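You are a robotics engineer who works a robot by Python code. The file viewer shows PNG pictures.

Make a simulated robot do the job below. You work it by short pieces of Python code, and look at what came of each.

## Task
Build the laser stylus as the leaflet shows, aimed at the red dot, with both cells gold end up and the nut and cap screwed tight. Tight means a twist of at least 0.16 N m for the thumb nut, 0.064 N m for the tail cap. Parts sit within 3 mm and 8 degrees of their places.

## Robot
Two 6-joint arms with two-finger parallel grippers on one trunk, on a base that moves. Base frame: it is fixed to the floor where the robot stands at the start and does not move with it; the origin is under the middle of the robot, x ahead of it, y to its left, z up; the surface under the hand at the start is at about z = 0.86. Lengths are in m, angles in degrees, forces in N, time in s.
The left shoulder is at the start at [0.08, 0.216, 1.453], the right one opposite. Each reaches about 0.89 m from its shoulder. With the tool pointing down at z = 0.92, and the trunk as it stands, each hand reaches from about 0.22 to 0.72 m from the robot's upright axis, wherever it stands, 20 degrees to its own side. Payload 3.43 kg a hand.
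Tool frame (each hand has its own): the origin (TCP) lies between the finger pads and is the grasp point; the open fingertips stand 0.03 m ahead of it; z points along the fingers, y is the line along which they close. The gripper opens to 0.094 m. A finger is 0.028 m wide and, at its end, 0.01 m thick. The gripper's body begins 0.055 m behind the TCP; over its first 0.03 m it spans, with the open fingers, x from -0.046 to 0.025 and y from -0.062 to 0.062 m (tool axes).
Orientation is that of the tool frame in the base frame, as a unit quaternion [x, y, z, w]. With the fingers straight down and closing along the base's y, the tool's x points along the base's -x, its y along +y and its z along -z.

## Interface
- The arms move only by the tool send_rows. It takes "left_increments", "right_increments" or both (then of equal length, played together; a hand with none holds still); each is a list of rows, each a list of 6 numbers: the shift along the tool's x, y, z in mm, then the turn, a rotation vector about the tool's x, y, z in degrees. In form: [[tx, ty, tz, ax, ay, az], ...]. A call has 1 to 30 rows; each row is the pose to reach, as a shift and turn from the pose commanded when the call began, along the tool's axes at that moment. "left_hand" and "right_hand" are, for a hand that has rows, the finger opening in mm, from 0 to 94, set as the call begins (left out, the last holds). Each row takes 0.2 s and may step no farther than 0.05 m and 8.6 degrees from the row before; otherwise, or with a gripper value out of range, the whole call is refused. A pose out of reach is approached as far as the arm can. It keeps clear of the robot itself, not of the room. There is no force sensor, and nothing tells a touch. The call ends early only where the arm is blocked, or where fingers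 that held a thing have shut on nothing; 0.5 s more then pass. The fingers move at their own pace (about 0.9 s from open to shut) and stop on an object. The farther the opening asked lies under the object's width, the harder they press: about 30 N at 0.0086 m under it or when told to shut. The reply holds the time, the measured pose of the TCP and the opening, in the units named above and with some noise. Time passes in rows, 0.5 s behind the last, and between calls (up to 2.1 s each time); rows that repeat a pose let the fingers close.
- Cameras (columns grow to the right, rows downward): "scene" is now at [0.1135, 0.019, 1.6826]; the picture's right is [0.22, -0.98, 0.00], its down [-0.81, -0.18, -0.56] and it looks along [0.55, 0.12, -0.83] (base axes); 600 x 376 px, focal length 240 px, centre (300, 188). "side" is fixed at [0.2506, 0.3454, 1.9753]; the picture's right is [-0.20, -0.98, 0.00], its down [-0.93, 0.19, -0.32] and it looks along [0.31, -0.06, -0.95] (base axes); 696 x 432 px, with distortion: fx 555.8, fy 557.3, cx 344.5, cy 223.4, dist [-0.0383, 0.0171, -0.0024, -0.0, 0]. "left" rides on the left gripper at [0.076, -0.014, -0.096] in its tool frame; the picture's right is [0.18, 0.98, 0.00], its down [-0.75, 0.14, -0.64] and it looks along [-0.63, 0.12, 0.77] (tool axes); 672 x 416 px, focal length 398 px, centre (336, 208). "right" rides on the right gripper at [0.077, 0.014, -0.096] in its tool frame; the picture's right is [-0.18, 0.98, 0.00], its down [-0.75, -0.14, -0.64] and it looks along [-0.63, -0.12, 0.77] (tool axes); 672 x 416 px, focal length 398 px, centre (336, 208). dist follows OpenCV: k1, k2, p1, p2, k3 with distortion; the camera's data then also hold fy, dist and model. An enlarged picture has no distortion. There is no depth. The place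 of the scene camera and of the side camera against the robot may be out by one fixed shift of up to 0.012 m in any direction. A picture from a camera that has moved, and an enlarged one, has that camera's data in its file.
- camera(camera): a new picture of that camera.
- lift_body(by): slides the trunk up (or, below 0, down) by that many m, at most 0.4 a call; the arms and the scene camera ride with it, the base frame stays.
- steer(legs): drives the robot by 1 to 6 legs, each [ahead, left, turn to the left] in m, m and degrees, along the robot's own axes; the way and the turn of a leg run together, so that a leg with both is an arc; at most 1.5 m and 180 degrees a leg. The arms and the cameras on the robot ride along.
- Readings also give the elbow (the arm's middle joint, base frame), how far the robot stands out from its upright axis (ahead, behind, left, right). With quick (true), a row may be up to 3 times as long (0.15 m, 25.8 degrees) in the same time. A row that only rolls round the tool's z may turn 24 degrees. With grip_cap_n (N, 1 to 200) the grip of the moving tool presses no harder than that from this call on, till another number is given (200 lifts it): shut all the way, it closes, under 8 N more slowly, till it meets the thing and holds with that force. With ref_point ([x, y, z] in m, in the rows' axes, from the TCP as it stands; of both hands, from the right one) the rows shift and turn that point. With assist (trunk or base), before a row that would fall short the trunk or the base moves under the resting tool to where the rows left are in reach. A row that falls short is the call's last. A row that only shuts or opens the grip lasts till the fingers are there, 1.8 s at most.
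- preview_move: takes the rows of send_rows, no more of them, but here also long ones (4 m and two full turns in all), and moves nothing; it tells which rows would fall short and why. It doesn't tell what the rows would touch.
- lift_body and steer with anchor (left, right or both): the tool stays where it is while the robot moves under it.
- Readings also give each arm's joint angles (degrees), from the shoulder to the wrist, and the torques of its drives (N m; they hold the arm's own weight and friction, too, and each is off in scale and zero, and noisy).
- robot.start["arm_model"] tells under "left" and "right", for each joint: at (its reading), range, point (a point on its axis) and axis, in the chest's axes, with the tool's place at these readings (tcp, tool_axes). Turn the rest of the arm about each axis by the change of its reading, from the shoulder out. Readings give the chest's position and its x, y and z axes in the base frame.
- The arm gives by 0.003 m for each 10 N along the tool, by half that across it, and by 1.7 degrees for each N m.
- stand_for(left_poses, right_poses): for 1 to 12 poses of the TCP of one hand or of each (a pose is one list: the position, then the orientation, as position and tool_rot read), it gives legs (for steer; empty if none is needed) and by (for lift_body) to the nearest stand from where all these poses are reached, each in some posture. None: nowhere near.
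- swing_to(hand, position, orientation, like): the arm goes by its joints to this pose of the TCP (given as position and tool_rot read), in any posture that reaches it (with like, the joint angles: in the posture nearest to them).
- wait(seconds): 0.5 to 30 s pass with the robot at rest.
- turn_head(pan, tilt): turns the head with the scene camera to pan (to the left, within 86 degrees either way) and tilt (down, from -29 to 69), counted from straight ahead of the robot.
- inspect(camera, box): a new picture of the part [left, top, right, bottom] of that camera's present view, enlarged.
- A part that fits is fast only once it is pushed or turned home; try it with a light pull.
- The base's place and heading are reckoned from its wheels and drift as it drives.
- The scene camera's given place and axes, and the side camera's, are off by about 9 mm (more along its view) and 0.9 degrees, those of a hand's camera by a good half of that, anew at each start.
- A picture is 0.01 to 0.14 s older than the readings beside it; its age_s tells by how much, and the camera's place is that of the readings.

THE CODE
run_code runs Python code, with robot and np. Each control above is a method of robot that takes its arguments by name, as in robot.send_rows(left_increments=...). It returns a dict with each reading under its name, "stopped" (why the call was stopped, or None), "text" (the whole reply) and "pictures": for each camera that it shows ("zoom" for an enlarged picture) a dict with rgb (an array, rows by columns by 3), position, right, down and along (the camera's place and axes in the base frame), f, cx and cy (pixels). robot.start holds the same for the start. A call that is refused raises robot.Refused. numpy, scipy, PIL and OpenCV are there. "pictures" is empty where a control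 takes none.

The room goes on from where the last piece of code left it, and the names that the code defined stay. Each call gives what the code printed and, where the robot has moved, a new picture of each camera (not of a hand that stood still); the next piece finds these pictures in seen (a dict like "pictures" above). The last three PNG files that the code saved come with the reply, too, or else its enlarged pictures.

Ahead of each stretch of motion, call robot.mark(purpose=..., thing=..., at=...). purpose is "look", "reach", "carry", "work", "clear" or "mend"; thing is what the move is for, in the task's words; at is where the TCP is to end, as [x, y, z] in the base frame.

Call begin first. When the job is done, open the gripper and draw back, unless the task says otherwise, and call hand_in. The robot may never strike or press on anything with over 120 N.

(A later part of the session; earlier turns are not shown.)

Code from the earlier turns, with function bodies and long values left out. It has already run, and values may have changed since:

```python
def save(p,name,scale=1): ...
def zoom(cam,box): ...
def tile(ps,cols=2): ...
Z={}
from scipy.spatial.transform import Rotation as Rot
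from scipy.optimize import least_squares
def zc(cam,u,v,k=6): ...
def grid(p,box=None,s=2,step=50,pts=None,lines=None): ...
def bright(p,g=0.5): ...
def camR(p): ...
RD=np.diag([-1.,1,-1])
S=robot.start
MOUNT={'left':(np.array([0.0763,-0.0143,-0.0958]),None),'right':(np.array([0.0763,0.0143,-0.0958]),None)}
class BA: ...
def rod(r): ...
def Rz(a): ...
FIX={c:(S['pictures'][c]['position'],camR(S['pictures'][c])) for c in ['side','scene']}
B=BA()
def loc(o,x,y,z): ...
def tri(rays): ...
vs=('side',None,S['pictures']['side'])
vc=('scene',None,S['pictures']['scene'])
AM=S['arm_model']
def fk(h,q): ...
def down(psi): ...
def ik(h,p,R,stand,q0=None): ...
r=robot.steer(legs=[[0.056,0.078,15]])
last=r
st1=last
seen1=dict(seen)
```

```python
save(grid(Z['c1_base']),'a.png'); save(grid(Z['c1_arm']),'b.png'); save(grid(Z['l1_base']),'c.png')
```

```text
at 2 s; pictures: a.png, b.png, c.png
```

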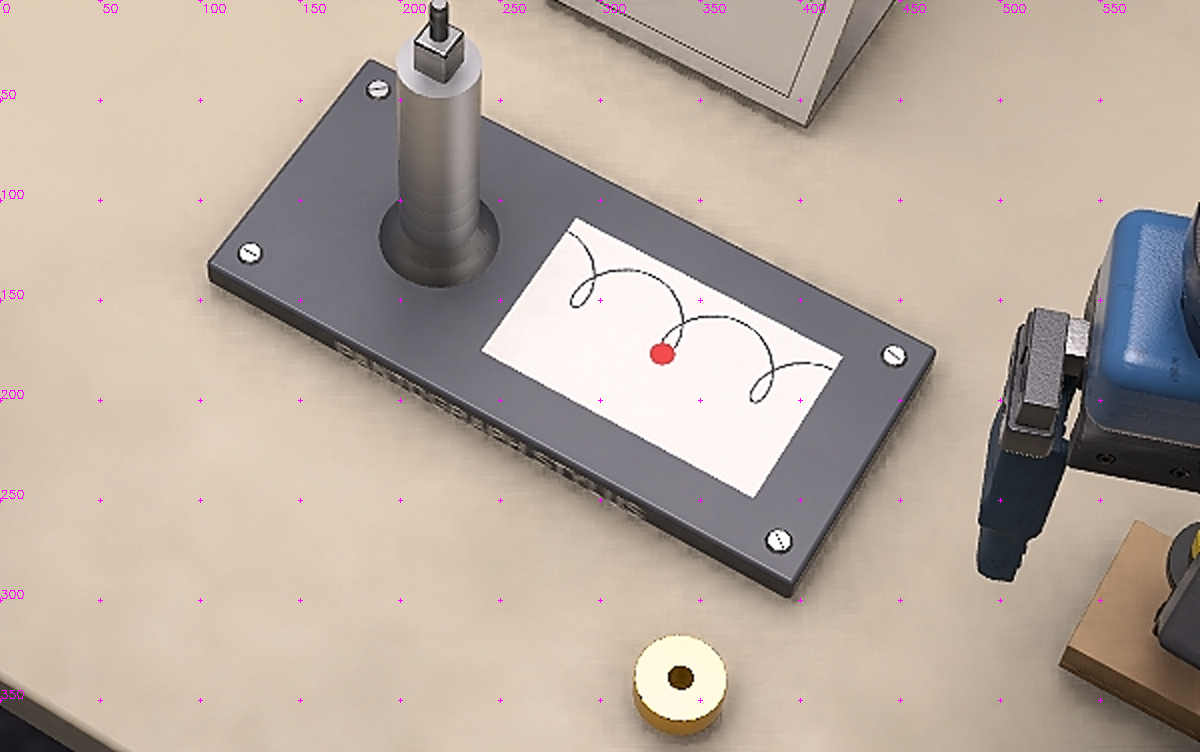

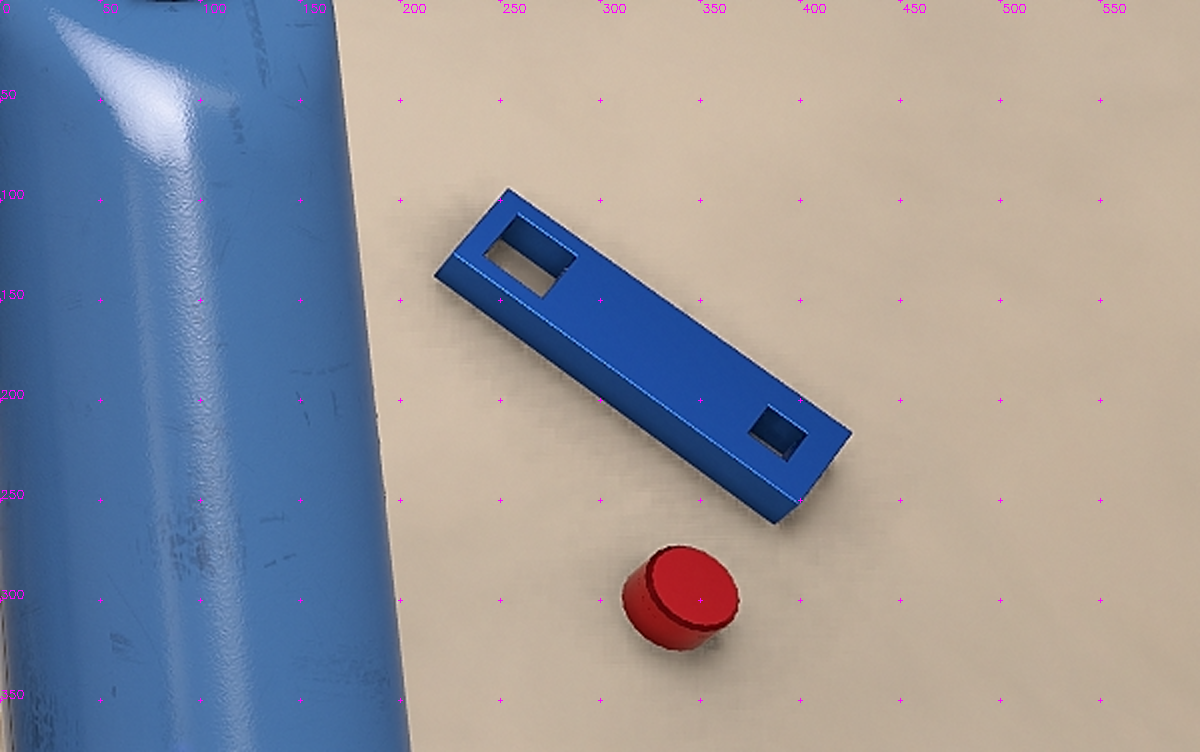

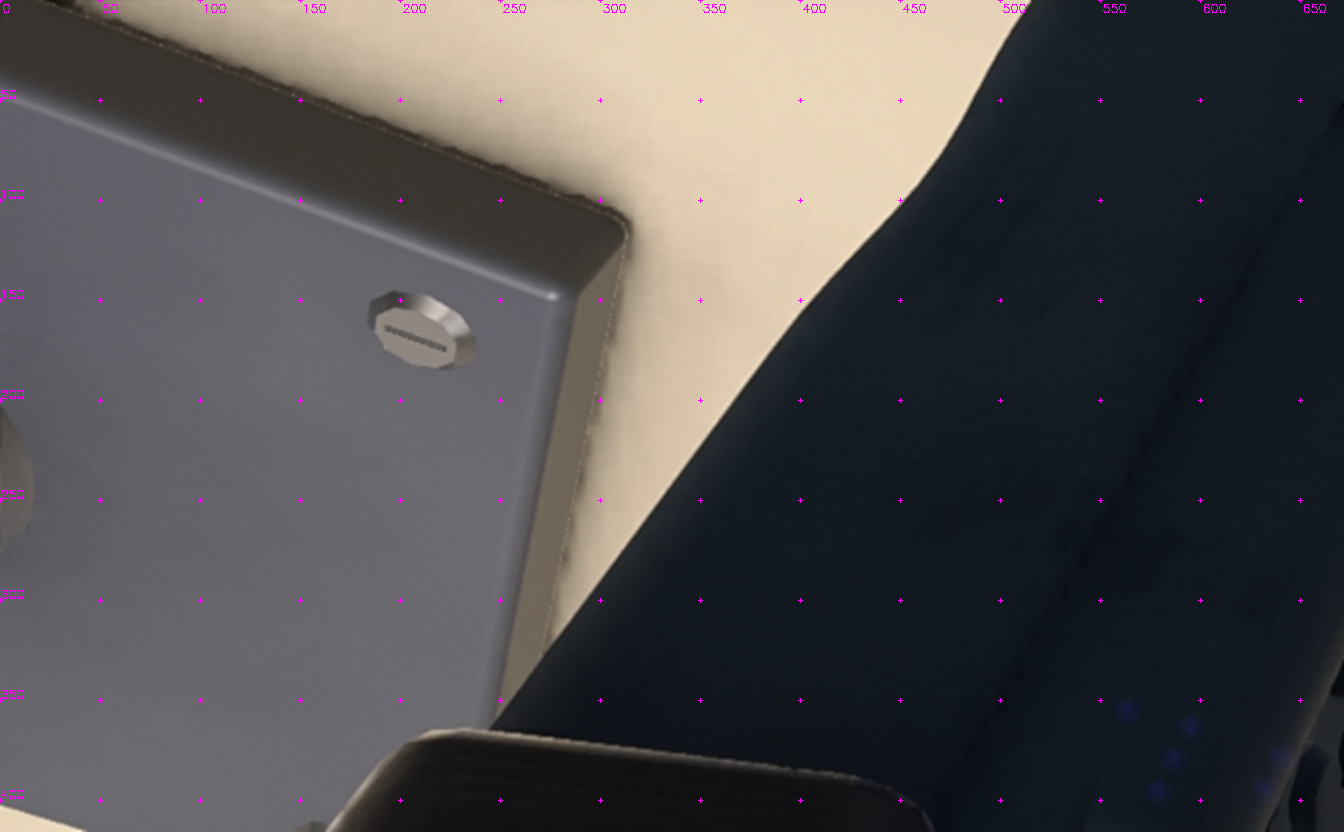

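```python
OLD={'l0','r0','c0'}
def _tool(s,n,v=None):
    v=v or s.v; p,R=s.poses[n]; d=v['P'+n]; p=p+d[:3]; R=rod(d[3:])@R
    if n in OLD: Q=Rz(v['odo'][2]); p=Q@p+np.r_[v['odo'][:2],0]; R=Q@R
    return p,R
BA.tool=_tool
MOUNT['scene']=(np.zeros(3),np.eye(3))
B.par('odo',[0,0,0],np.array([.002,.002,.005]))
B.addpose('c0',*FIX['scene']); B.addpose('c1',seen1['scene']['position'],camR(seen1['scene']))
B.obs=[((('scene','c0',v[2]) if (v[0]=='scene' and v[1] is None) else v),n,uv,s) for v,n,uv,s in B.obs]
def toolpose(h,r,pic):
    R1=camR(pic)@MOUNT[h][1].T; p1=pic['position']-R1@MOUNT[h][0]
    R2=Rot.from_quat(r[h+'_tool_rot']).as_matrix(); p2=np.array(r[h+'_position'])
    print(h,'cam',p1,np.degrees(Rot.from_matrix(R1@RD.T).as_euler('ZYX')).round(2),'read',p2,np.degrees(Rot.from_matrix(R2@RD.T).as_euler('ZYX')).round(2))
    return (p1+p2)/2,Rot.from_matrix([R1,R2]).mean().as_matrix()
B.addpose('r1',*toolpose('right',st1,seen1['right'])); B.addpose('l1',*toolpose('left',st1,seen1['left']))
B.add(('right','r1',Z['r1_rack']),dict(rtNR=(65,79),rtNL=(1233,264),rtFL=(1158,597),rtFR=(139,458),rbNR=(120,40),rbNL=(1225,216),c2=(215,368),c1=(557,417)),2,.8)
B.add(('right','r1',Z['r1_las']),dict(las=(640,697)),2,1.5)
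B.add(('right','r1',Z['r1_base']),dict(scrNR=(669,182),scrFR=(375,761),papNR=(747,278),dot=(1005,571),x1=(1183,695)),2,.8)
B.add(('scene','c1',Z['c1_base']),dict(scrFL=(378,89),scrNL=(250,252),scrFR=(894,355),scrNR=(779,540),papFL=(576,218),papFR=(843,357),papNR=(753,498),papNL=(482,350),dot=(662,354),x1=(595,277),nut=(680.5,677),stud=(440,5),shoulder=(439,65)),2,.7)
B.add(('scene','c1',Z['c1_arm']),dict(atFL=(508,188),atFR=(853,433),atNR=(799,504),atNL=(455,253),abNL=(434,276),abNR=(774,524),bhFL=(519,213),bhFR=(578,256),bhNR=(543,298),bhNL=(485,255),shFL=(770,404),shFR=(809,432),shNR=(787,460),shNL=(748,432),cap=(695,586)),2,.7)
B.add(('left','l1',Z['l1_base']),dict(scrNL=(416,339)),2,1)
B.cons.append(lambda v:(v['post']-loc(v['base'],0,v['pap'][1]+v['holes'][0]-v['holes'][2],0)[:2])/0.0002)
B.solve()
def pr(ks=None):
    for k in (ks or B.v): print(k,B.v[k],B.sd[k])
pr()
def circ(c,r,z=None,n=48):
    a=np.linspace(0,2*np.pi,n+1); return np.c_[c[0]+r*np.cos(a),c[1]+r*np.sin(a),np.full(n+1,c[2] if z is None else z)]
def sq(c,yaw,hx,z,hy=None):
    hy=hy or hx; return np.array([loc([c[0],c[1],yaw],a*hx,b*hy,z) for a,b in [(1,1),(1,-1),(-1,-1),(-1,1),(1,1)]])
def over(view,Ls,box=None,s=2,g=.7,step=0): return grid(bright(view[2],g),box,s,step,lines=[B.proj(view,L) for L in Ls])
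vw=('right','r1',Z['r1_las'])
def fitcirc(view,pts,c,r0,z0,sc=2):
    def f(x): return [np.linalg.norm(B.atz(view,np.array(p)/sc,x[1])[:2]-c[:2])-x[0] for p in pts]
    r=least_squares(f,[r0,z0]); return r.x,r.fun*1000
L=B.v['las']
print('top outer',fitcirc(vw,[(504,692),(640,587),(777,700),(645,800)],L,.009,.948))
print('bore',fitcirc(vw,[(531,690),(640,610),(750,697),(645,783)],L,.007,.948))
print('bore in',fitcirc(vw,[(543,690),(739,695),(645,767)],L,.007,.948))
print('shoulder',fitcirc(vw,[(490,610),(645,490),(804,620)],L,.01,.94))
print('flange top',fitcirc(vw,[(446,412),(660,233),(881,425),(500,530),(812,558)],L,.016,.92))
for nm,p in [('sq b1',(580,58)),('sq b2',(815,91)),('sq m1',(570,120)),('sq m2',(819,156)),('fl bottom',(662,208))]:
    c,d=B.ray(vw,np.array(p)/2); Q=Rz(-B.v['rack'][2]); c=Q@(c-np.r_[L[:2],0]); d=Q@d
    print(nm,[ (c+d*(-h-c[0])/d[0]) for h in ([.009,.01,.0105] if nm[0]=='s' else [.016])])
```

```text
right cam [0.5559 0.1129 1.0006] [15.05  0.01 -0.09] read [0.556  0.1123 1.0013] [14.93  0.13 -0.1 ]
left cam [0.402  0.5688 1.    ] [15.03  0.06  0.02] read [0.4028 0.5688 1.0004] [14.93  0.01 -0.11]
cost 28.949650267542324 n 353 120
Cside [ 0.0004  0.0011 -0.0117  0.0015  0.0013  0.0109] [0.0023 0.0025 0.0019 0.0022 0.002  0.0015]
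Cscene [ 0.0047 -0.0028  0.0094 -0.0085  0.0139  0.0013] [0.0017 0.0022 0.0014 0.0025 0.002  0.0015]
Cleft [-0.0042 -0.0018 -0.001   0.0019  0.0031  0.0022] [0.0004 0.0004 0.0004 0.0023 0.0027 0.0013]
Cright [-0.0001 -0.0024  0.0143  0.0009  0.0085 -0.0034] [0.0002 0.0003 0.0004 0.002  0.0017 0.0013]
Pl0 [ 0.     -0.0002  0.0002 -0.0002 -0.0001 -0.0001] [0.0004 0.0004 0.0003 0.0011 0.0011 0.0011]
Pr0 [-0.0001  0.0002  0.0002  0.0005 -0.      0.0002] [0.0004 0.0004 0.0004 0.0011 0.0011 0.0011]
zt [0.8592] [0.0008]
base [ 0.6084  0.3232 -0.0748] [0.0006 0.0005 0.0017]
bz [0.8712] [0.0008]
scr [0.0389 0.0988 0.0006] [0.0001 0.0002 0.0002]
pap [ 0.     -0.0349  0.03    0.05  ] [0.0002 0.0001 0.0001 0.0001]
arm [ 0.7308 -0.1004 -0.3146] [0.0008 0.0008 0.0021]
armd [0.0167 0.0591 0.0157] [0.0001 0.0001 0.0002]
holes [ 0.0414  0.0106 -0.0434  0.0066] [0.0001 0.0001 0.0001 0.0001]
rack [ 0.5887  0.0643 -0.0751] [0.0005 0.0005 0.0018]
rackd [0.0248 0.0697 0.0155] [0.0001 0.0002 0.0003]
dotp [0.6057 0.2884] [0.0006 0.0005]
x1p [0.6215 0.3205] [0.0007 0.0005]
post [0.6121 0.373 ] [0.0007 0.0006]
postz [0.9683 0.9972] [0.0009 0.0008]
nut [0.5056 0.2349 0.8735] [0.0005 0.0004 0.0008]
cap [ 0.6543 -0.1282  0.8763] [0.0008 0.0008 0.0008]
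las [0.5916 0.1041 0.949 ] [0.0007 0.0004 0.0009]
c1 [0.5883 0.0541 0.8915] [0.0006 0.0005 0.0007]
c2 [0.5847 0.0147 0.8928] [0.0007 0.0006 0.0011]
fw [0.0136 0.03  ] [0.0001 0.0003]
gs [ 0.0242 -0.0626  0.0212  0.0386] [0.0008 0.0006 0.0003 0.0006]
odo [-0.0001 -0.0008 -0.0038] [0.0005 0.0009 0.0013]
Pc0 [ 0.0001 -0.0001 -0.     -0.0001 -0.0002 -0.0002] [0.0004 0.0004 0.0004 0.0009 0.0009 0.001 ]
Pc1 [-0.0001  0.      0.     -0.0001  0.0002  0.0001] [0.0004 0.0004 0.0004 0.0009 0.0009 0.001 ]
Pr1 [ 0.0001 -0.0001 -0.0003 -0.0004  0.      0.0002] [0.0004 0.0004 0.0003 0.0011 0.0011 0.0011]
Pl1 [-0.      0.0001 -0.0001  0.0003  0.0001  0.0002] [0.0004 0.0004 0.0004 0.0012 0.0011 0.0012]
top outer (array([0.0087, 0.9489]), array([ 0.0328, -0.0537,  0.0712, -0.0503]))
bore (array([0.007 , 0.9491]), array([-0.0297,  0.0012,  0.0238,  0.0047]))
bore in (array([0.0063, 0.9483]), array([-0.0126,  0.0107,  0.0019]))
shoulder (array([0.0104, 0.9408]), array([-0.0234, -0.0039,  0.0273]))
flange top (array([0.0158, 0.9167]), array([ 0.0604, -0.0705,  0.0984, -0.1875,  0.0993]))
sq b1 [array([-0.009 , -0.0099,  0.8768]), array([-0.01  , -0.0098,  0.8789]), array([-0.0105, -0.0098,  0.88  ])]
sq b2 [array([-0.009 ,  0.0097,  0.8764]), array([-0.01  ,  0.0095,  0.8785]), array([-0.0105,  0.0095,  0.8796])]
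sq m1 [array([-0.009 , -0.0098,  0.8882]), array([-0.01  , -0.0098,  0.8902]), array([-0.0105, -0.0098,  0.8912])]
sq m2 [array([-0.009,  0.01 ,  0.888]), array([-0.01  ,  0.0099,  0.8901]), array([-0.0105,  0.0098,  0.8911])]
fl bottom [array([-0.016 , -0.0022,  0.9138])]
at 2 s; pictures: none, as the robot has not moved
```

```python
from scipy.interpolate import PchipInterpolator
CMD={'right':np.array([0.5559,0.1127,1.0005,195.0]),'left':np.array([0.4024,0.5688,1.0003,195.0])}
def rows_for(h,pts):
    c=CMD[h]; R=down(c[3]); return [list(map(float,np.r_[R.T@(p[:3]-c[:3])*1000,0,0,-(p[3]-c[3])])) for p in pts]
def path(h,ctrl,vmax=0.04,wmax=8.3,nmin=2,start=None,ramp=2.5):
    # smooth B-spline through the control polygon, eased in and out
    from scipy.interpolate import BSpline
    P=np.array([CMD[h] if start is None else start]+[np.array(c,float) for c in ctrl]); k=min(2,len(P)-1)
    t=np.r_[[0]*k,np.linspace(0,1,len(P)-k+1),[1]*k]; D=BSpline(t,P,k)(np.linspace(0,1,600))
    ds=np.maximum(np.linalg.norm(np.diff(D[:,:3],axis=0),axis=1)/vmax,np.abs(np.diff(D[:,3]))/wmax)+1e-9; s=np.r_[0,np.cumsum(ds)]
    n=nmin
    while True:
        i=np.arange(n); w=np.minimum(1,np.minimum(i+1,n-i)/ramp)
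        if w.sum()>=s[-1]: break
        n+=1
    u=np.cumsum(w)/w.sum()*s[-1]
    return [np.array([np.interp(x,s,D[:,j]) for j in range(4)]) for x in u]
LOG=[]
def report(r,h):
    p=np.array(r[h+'_position']); e=np.degrees(Rot.from_matrix(Rot.from_quat(r[h+'_tool_rot']).as_matrix()@down(CMD[h][3]).T).as_rotvec())
    print(h,'t',r['t'],'cmd',CMD[h],'err mm',((p-CMD[h][:3])*1000).round(1),'rot',e.round(2),'w',r[h+'_gripper_width'],'\n   q',r[h+'_joint angles'],'tq',r[h+'_joint torques'],'chest',r['chest position'],'stop',r['stopped'])
def play(paths,hands={},**kw):
    global last
    n=max(len(p) for p in paths.values()); paths={h:list(p)+[p[-1]]*(n-len(p)) for h,p in paths.items()}
    for i in range(0,n,30):
        a={h+'_increments':rows_for(h,p[i:i+30]) for h,p in paths.items()}
        a.update({h+'_hand':w for h,w in hands.items()})
        last=robot.send_rows(**a,**kw)
        for h,p in paths.items():
            CMD[h]=np.array(p[i:i+30][-1],float); report(last,h); LOG.append((h,CMD[h].copy(),{k:v for k,v in last.items() if k!='pictures'}))
        if last['stopped']: print(last['text']); raise RuntimeError(last['stopped'])
    return last
def go(h,ctrl,hand=None,vmax=0.04,wmax=8.3,nmin=2,**kw):
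    return play({h:path(h,ctrl,vmax,wmax,nmin)},{} if hand is None else {h:hand},**kw)
g=loc(B.v['arm'],0,B.v['holes'][2]+0.036,0.8912); psi=270+np.degrees(B.v['arm'][2]); print(g,psi)
P=path('right',[[g[0]-0.01,g[1]+0.012,1.0,psi-8],[g[0],g[1],0.93,psi]]); print(np.array(P))
print(robot.preview_move(right_increments=rows_for('right',P+[np.r_[g,psi]]))['text'])
robot.mark(purpose='reach',thing='blue arm of the laser stylus',at=list(map(float,g)))
play({'right':P},{'right':58})
```

```text
[ 0.7285 -0.1074  0.8912] 251.97730994396875
[[  0.5647   0.1014   1.0004 197.6678]
 [  0.5824   0.0787   0.9999 203.0278]
 [  0.6045   0.0505   0.9985 209.7793]
 [  0.6266   0.0223   0.9961 216.5978]
 [  0.6486  -0.0059   0.9922 223.4963]
 [  0.6704  -0.0337   0.9863 230.4897]
 [  0.6918  -0.0611   0.9772 237.5857]
 [  0.7121  -0.0868   0.9626 244.7136]
 [  0.725   -0.1031   0.9432 249.9917]
 [  0.7285  -0.1074   0.93   251.9773]]
every row is in reach
right t 4.6 cmd [  0.7285  -0.1074   0.93   251.9773] err mm [-0.9 -1.6 -2. ] rot [ 0.07 -0.09  0.04] w 0.058 
   q [15.6, 33.6, 0.0, 56.1, 0.0, -89.7, -72.6] tq [0.68, 18.57, -0.73, 8.27, 0.09, -0.09, 0.07] chest [0.0462, 0.0848, 1.4514] stop None
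at 5 s; pictures: scene, right, side
```

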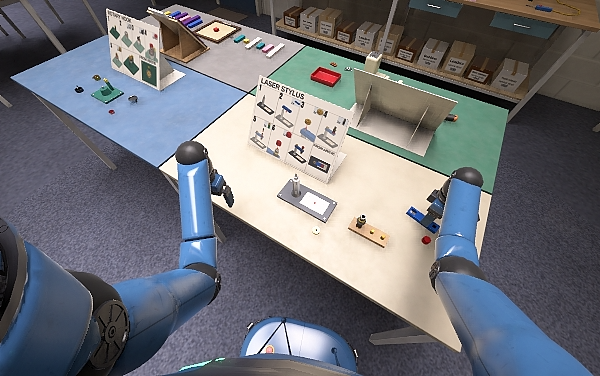

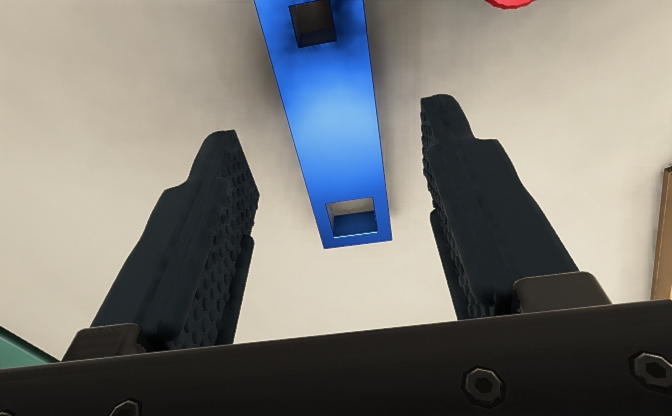

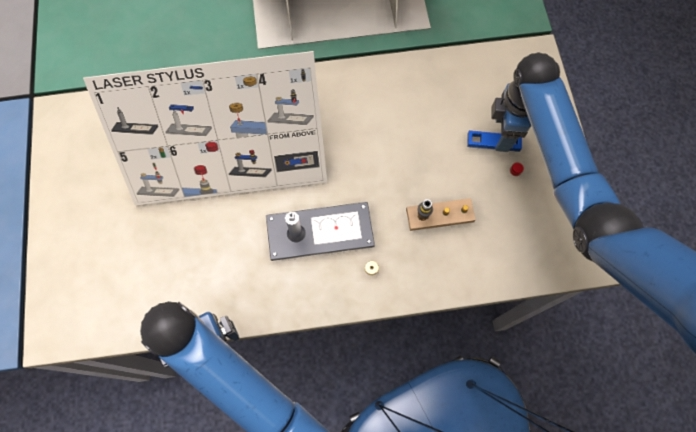

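```python
B.addpose('r2',*toolpose('right',last,seen['right'])); print(last['pictures'].keys(), [p['position'] for p in last['pictures'].values()], seen['right']['position'],seen['scene']['position'])
Z['r2a']=zc('right',320,30,4); Z['r2b']=zc('right',355,220,4); Z['r2c']=zc('right',660,200,4)
def armlines(): return [np.array([B.X(p+k) for k in ['FL','FR','NR','NL','FL']]) for p in ['at','bh','sh','rt','rb']]
save(over(('right','r2',Z['r2a']),armlines(),step=50),'a.png'); save(over(('right','r2',Z['r2b']),armlines(),step=50),'b.png'); save(over(('right','r2',Z['r2c']),armlines(),step=50),'c.png')
```

```text
right cam [ 0.7266 -0.1083  0.9286] [72.07  0.02 -0.1 ] read [ 0.7276 -0.109   0.928 ] [72.02 -0.09 -0.07]
dict_keys([]) [] [ 0.6894 -0.1764  1.0244] [0.15   0.1324 1.6826]
at 5 s; pictures: a.png, b.png, c.png
```

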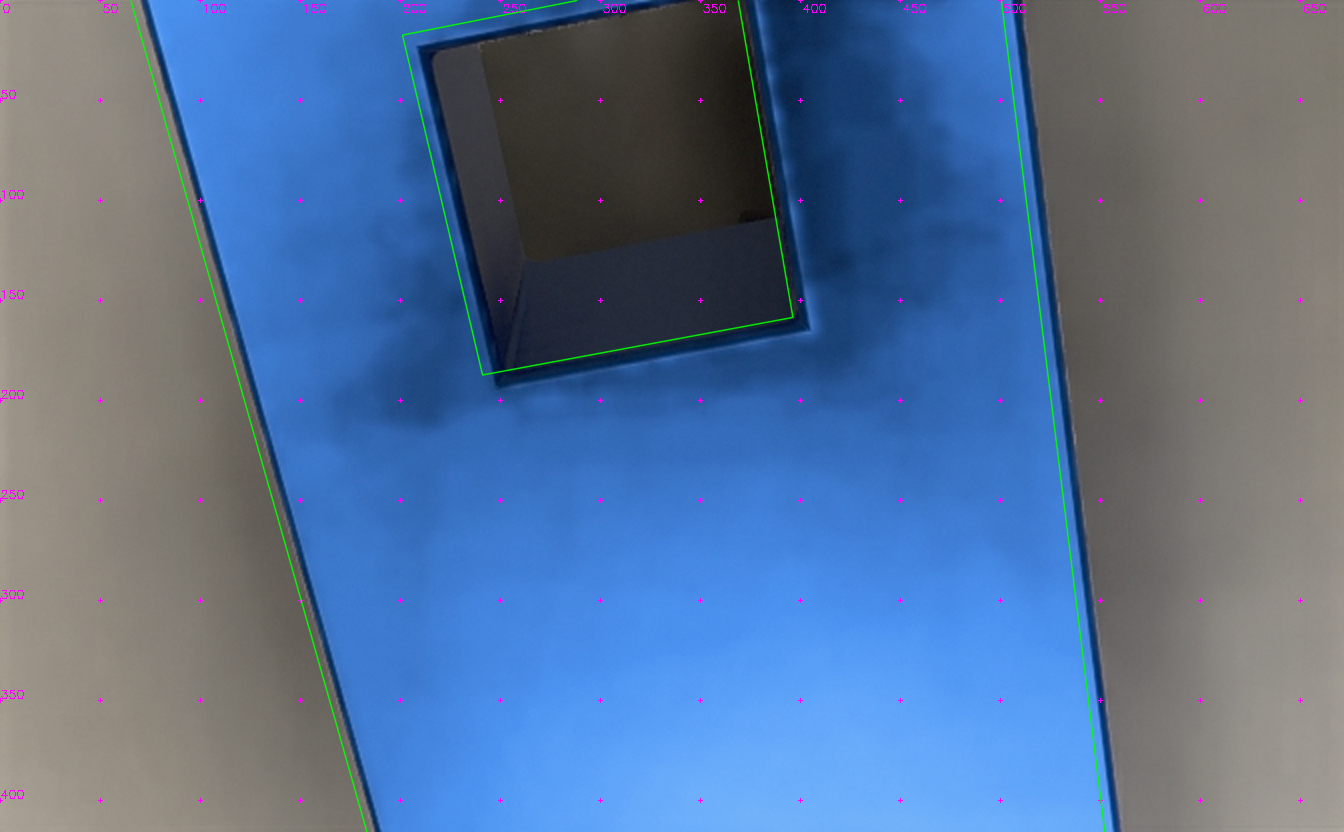

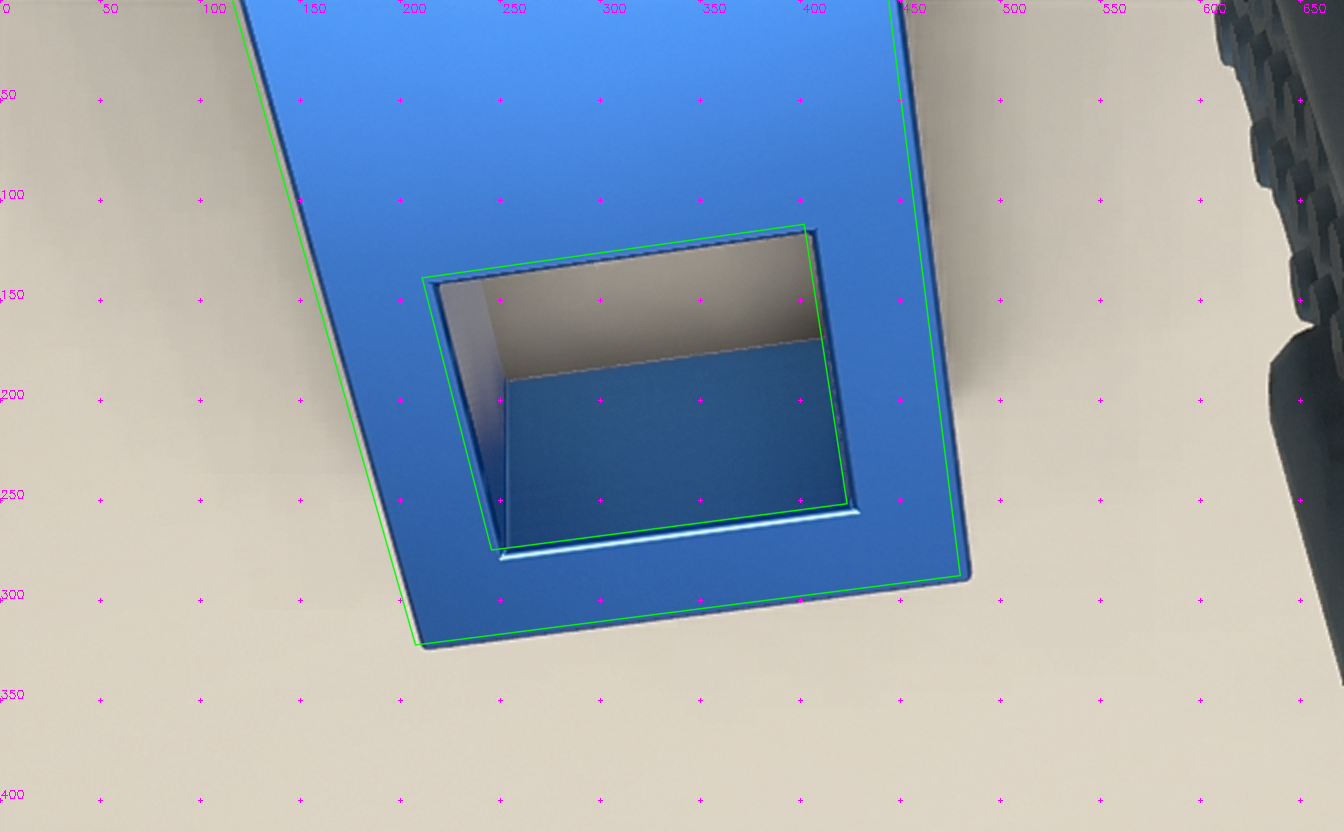

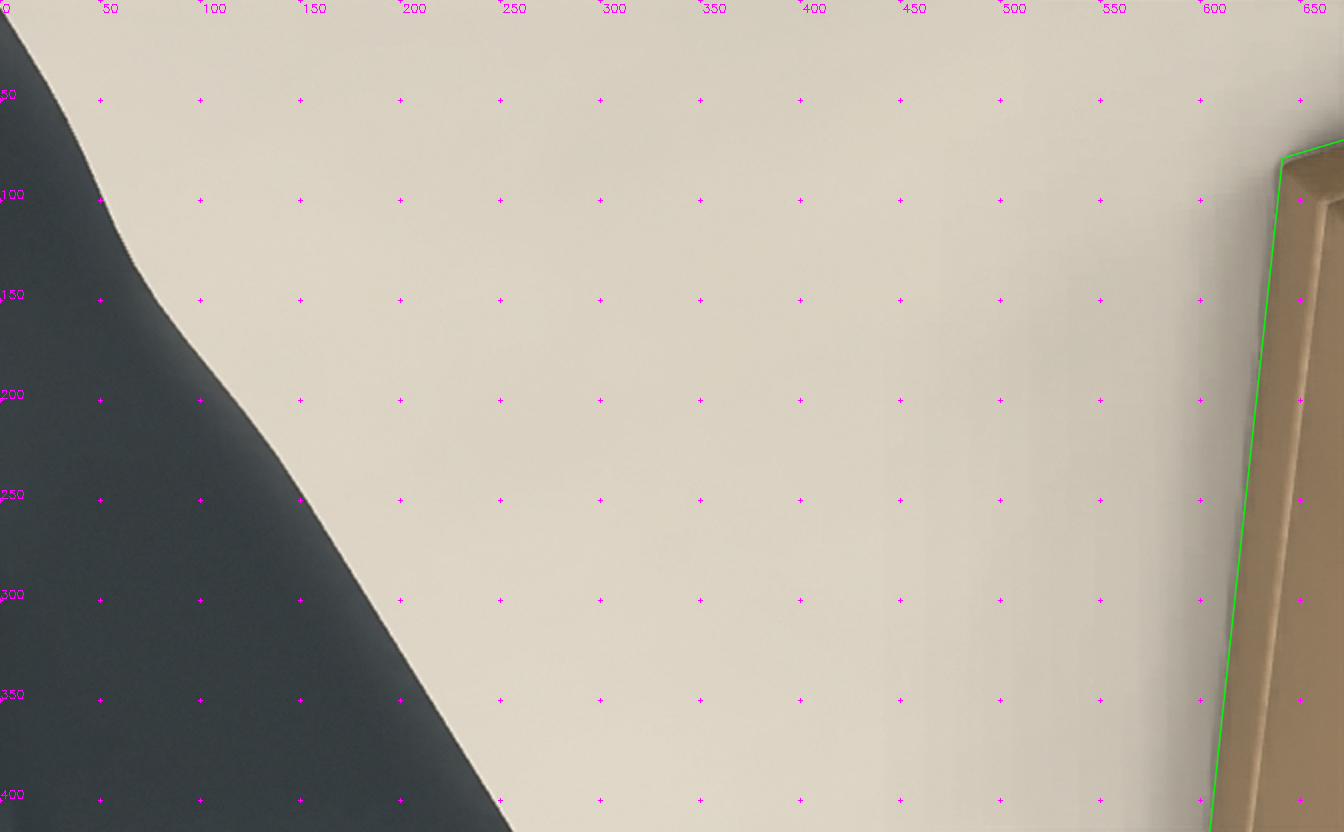

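```python
B.add(('right','r2',Z['r2a']),dict(shFR=(417,46),shFL=(496,387),shNL=(811,330)),2,1.5)
B.add(('right','r2',Z['r2b']),dict(bhFR=(432,283),bhNR=(817,228),bhNL=(860,514),bhFL=(500,561),atFL=(424,651),atNL=(972,579)),2,1.5)
B.add(('right','r2',Z['r2c']),dict(rbFR=(1281,163)),2,1.5)
B.solve(); pr(['Cright','zt','arm','armd','holes','post','postz','base','Pr2'])
pt,Rt=B.tool('r2'); off=pt-CMD['right'][:3]; print('offset',off)
g=loc(B.v['arm'],0,B.v['holes'][2]+0.036,B.v['zt'][0]+0.0325); psi=270+np.degrees(B.v['arm'][2]); print(g,psi)
go('right',[np.r_[g-off,psi]],vmax=0.025)
play({'right':[CMD['right']]},{'right':0})
```

```text
cost 33.78496307954878 n 379 126
Cright [-0.0002 -0.0023  0.0143  0.0015  0.0096 -0.0032] [0.0002 0.0003 0.0004 0.0018 0.0012 0.0011]
zt [0.8594] [0.0006]
arm [ 0.7303 -0.0999 -0.3141] [0.0004 0.0004 0.0015]
armd [0.0167 0.0591 0.0158] [0.0001 0.0001 0.0001]
holes [ 0.0414  0.0107 -0.0433  0.0066] [0.0001 0.     0.0001 0.    ]
post [0.6118 0.3729] [0.0005 0.0005]
postz [0.9685 0.9975] [0.0008 0.0008]
base [ 0.6081  0.3231 -0.0747] [0.0005 0.0004 0.0013]
Pr2 [ 0.     -0.0001 -0.      0.0001  0.0006 -0.0001] [0.0003 0.0004 0.0003 0.0012 0.0011 0.001 ]
offset [-0.0013 -0.0013 -0.0017]
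[ 0.728  -0.1069  0.8919] 252.00327376253384
right t 5.7 cmd [  0.7293  -0.1056   0.8936 252.0033] err mm [-1.8 -2.1 -1.7] rot [ 0.07 -0.09  0.02] w 0.058 
   q [15.4, 35.2, 0.0, 46.9, 0.0, -82.1, -72.5] tq [0.6, 18.16, -1.19, 8.52, 0.0, -0.07, -0.01] chest [0.0464, 0.0848, 1.4514] stop None
right t 6.9 cmd [  0.7293  -0.1056   0.8936 252.0033] err mm [-1.6 -2.2 -1.5] rot [ 0.07 -0.09  0.02] w 0.0333 
   q [15.5, 35.3, 0.0, 46.8, 0.0, -82.2, -72.5] tq [0.8, 18.6, -0.95, 7.97, -0.2, -0.04, 0.18] chest [0.0463, 0.0848, 1.4514] stop None
at 7 s; pictures: scene, right, side
```

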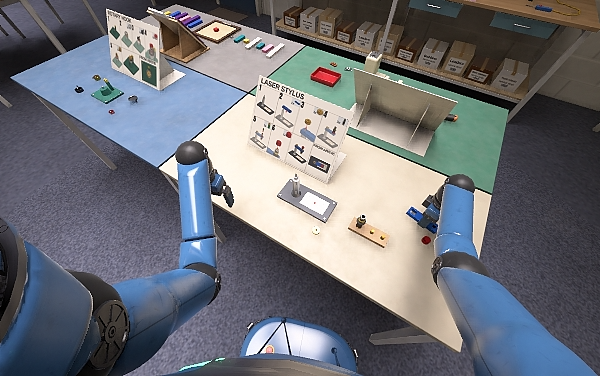

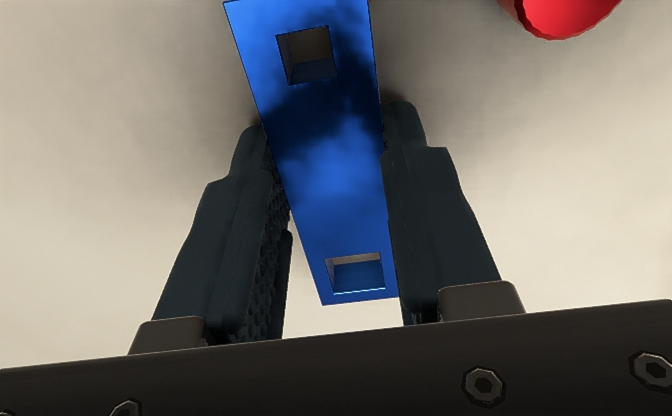

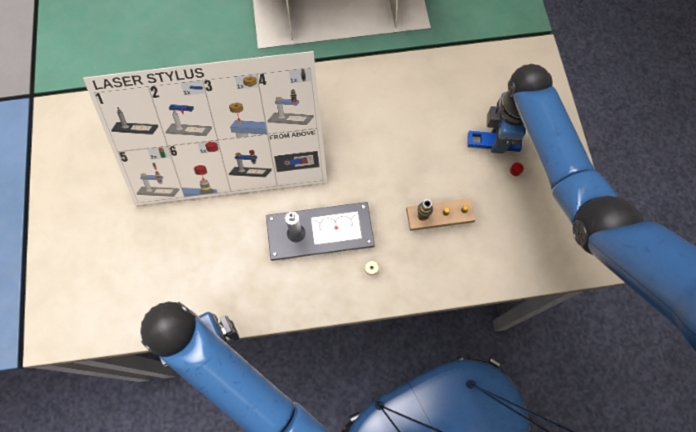

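```python
B.addpose('r3',*toolpose('right',last,seen['right']))
Z['r3a']=zc('right',300,50,4); Z['r3b']=zc('right',355,270,4)
OFF={'right':np.array([-.0015,-.0017,-.0016])}
def tgt(h,p,psi): return np.r_[np.array(p)-OFF[h],psi]
psi=90+np.degrees(B.v['base'][2]); u=np.array([np.cos(np.radians(psi)),np.sin(np.radians(psi))])
p=np.r_[B.v['post']-0.036*u,1.038]; c=CMD['right']; T=tgt('right',p,psi)
ctrl=[c+[0,0,0.07,0],[0.70,-0.01,1.04,215],[0.625,0.28,1.052,psi+12],T+[0,0,.012,0],T]
P=path('right',ctrl,wmax=14); print(np.array(P))
print(robot.preview_move(right_increments=rows_for('right',P+[T-[0,0,.04,0]]))['text'])
robot.mark(purpose='carry',thing='blue arm onto the post',at=[float(p[0]),float(p[1]),1.001])
try: play({'right':P})
except robot.Refused as e: print(e)
```

```text
right cam [ 0.729  -0.1074  0.8927] [72.03  0.1   0.06] read [ 0.7277 -0.1078  0.8921] [72.02 -0.09 -0.07]
[[  0.7291  -0.1049   0.9095 251.752 ]
 [  0.7274  -0.0992   0.9406 249.5195]
 [  0.7222  -0.0822   0.976  242.9486]
 [  0.7139  -0.0552   1.0038 232.5153]
 [  0.7041  -0.0214   1.0215 219.1799]
 [  0.6945   0.0135   1.0318 205.2716]
 [  0.6852   0.0482   1.0383 191.3632]
 [  0.6761   0.0828   1.0425 177.4548]
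 [  0.6671   0.1172   1.0451 163.5465]
 [  0.6582   0.1517   1.0467 149.6381]
 [  0.6492   0.1866   1.0481 135.7298]
 [  0.64     0.2222   1.0494 121.8214]
 [  0.6305   0.2592   1.0507 107.913 ]
 [  0.6207   0.2976   1.0517  94.799 ]
 [  0.6131   0.3283   1.0497  87.8408]
 [  0.6106   0.3387   1.0396  85.72  ]]
every row is in reach
row 4 steps farther than a row can; nothing moved
at 7 s; pictures: scene, side, 054_zoom.png, 055_zoom.png
```

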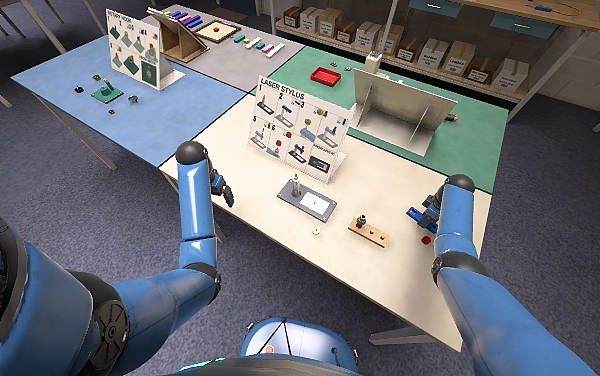

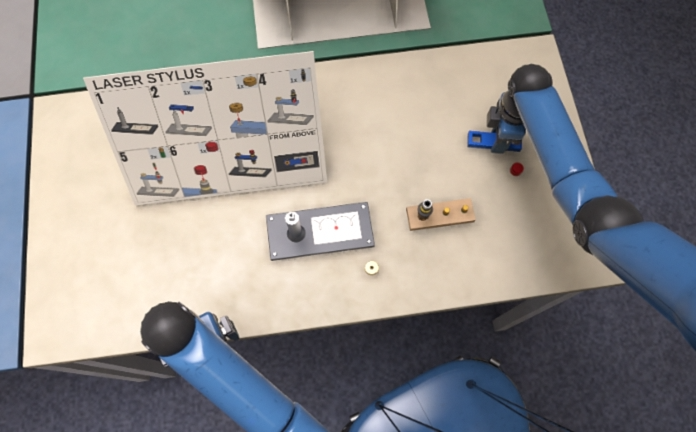

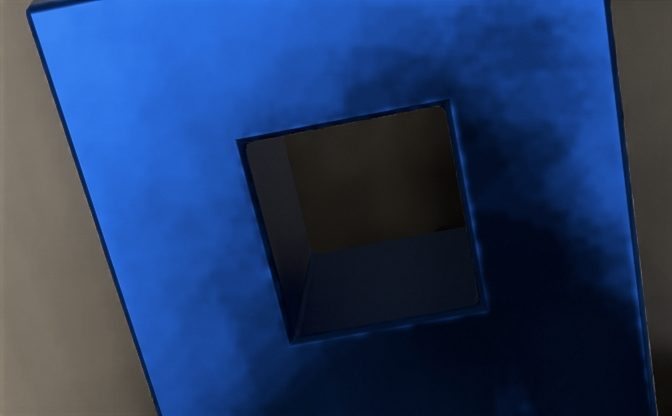

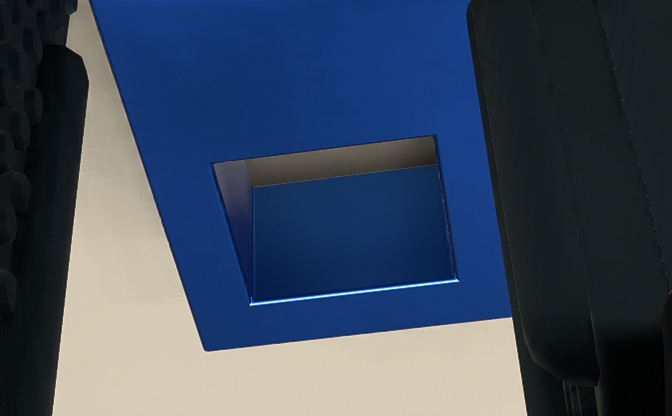

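```python
P=path('right',ctrl); print(len(P))
play({'right':P})
```

```text
23
right t 12.5 cmd [ 0.6106  0.3387  1.0396 85.72  ] err mm [ 3.3 -0.  -1.6] rot [-0.08  0.08  0.47] w 0.0333 
   q [-30.4, 49.8, 0.0, 46.4, 0.0, -96.2, 139.4] tq [0.66, 23.31, -0.81, 8.91, -0.01, -0.05, 0.12] chest [0.047, 0.0854, 1.4526] stop None
at 13 s; pictures: scene, right, side
```

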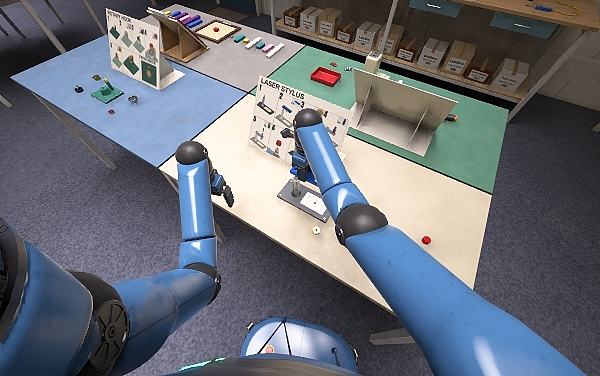

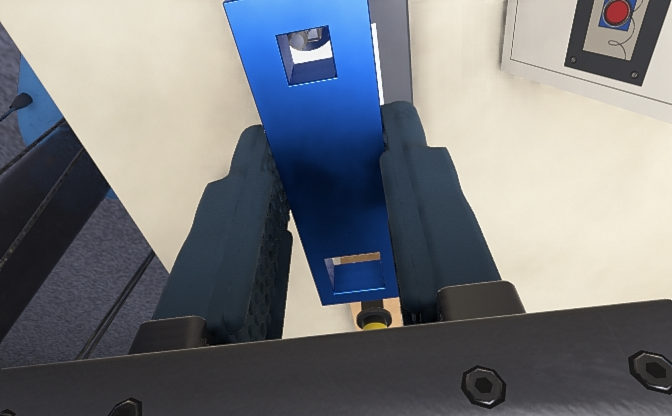

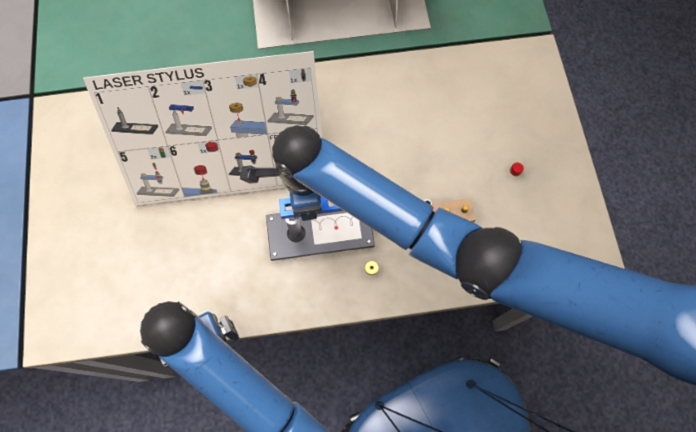

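```python
B.addpose('r4',*toolpose('right',last,seen['right'])); B.addpose('c4',seen['scene']['position'],camR(seen['scene'])); print(seen['scene']['position'])
Z['r4a']=zc('right',320,50,4); Z['r4b']=zc('right',355,280,4); Z['c4']=zc('scene',305,188); Z['s4']=zc('side',310,222)
def postlines():
    v=B.v; return [circ(v['post'],.013,v['postz'][0]),sq(v['post'],v['base'][2],.006,v['postz'][0]),sq(v['post'],v['base'][2],.0057,v['postz'][0]+.014),circ(v['post'],.003,v['postz'][1]),np.array([B.X('pap'+k) for k in ['FL','FR','NR','NL','FL']])]
save(tile([grid(bright(Z['r4a'],.7),box=[100,50,672,400]),over(('right','r4',Z['r4a']),postlines(),box=[100,50,672,400])],1),'a.png'); save(grid(Z['c4']),'b.png'); save(grid(Z['s4']),'c.png')
```

```text
right cam [0.6151 0.3391 1.0385] [-93.89  -0.1   -0.15] read [0.6139 0.3387 1.038 ] [-93.81  -0.08  -0.08]
[0.1506 0.1329 1.6825]
at 13 s; pictures: a.png, b.png, c.png
```

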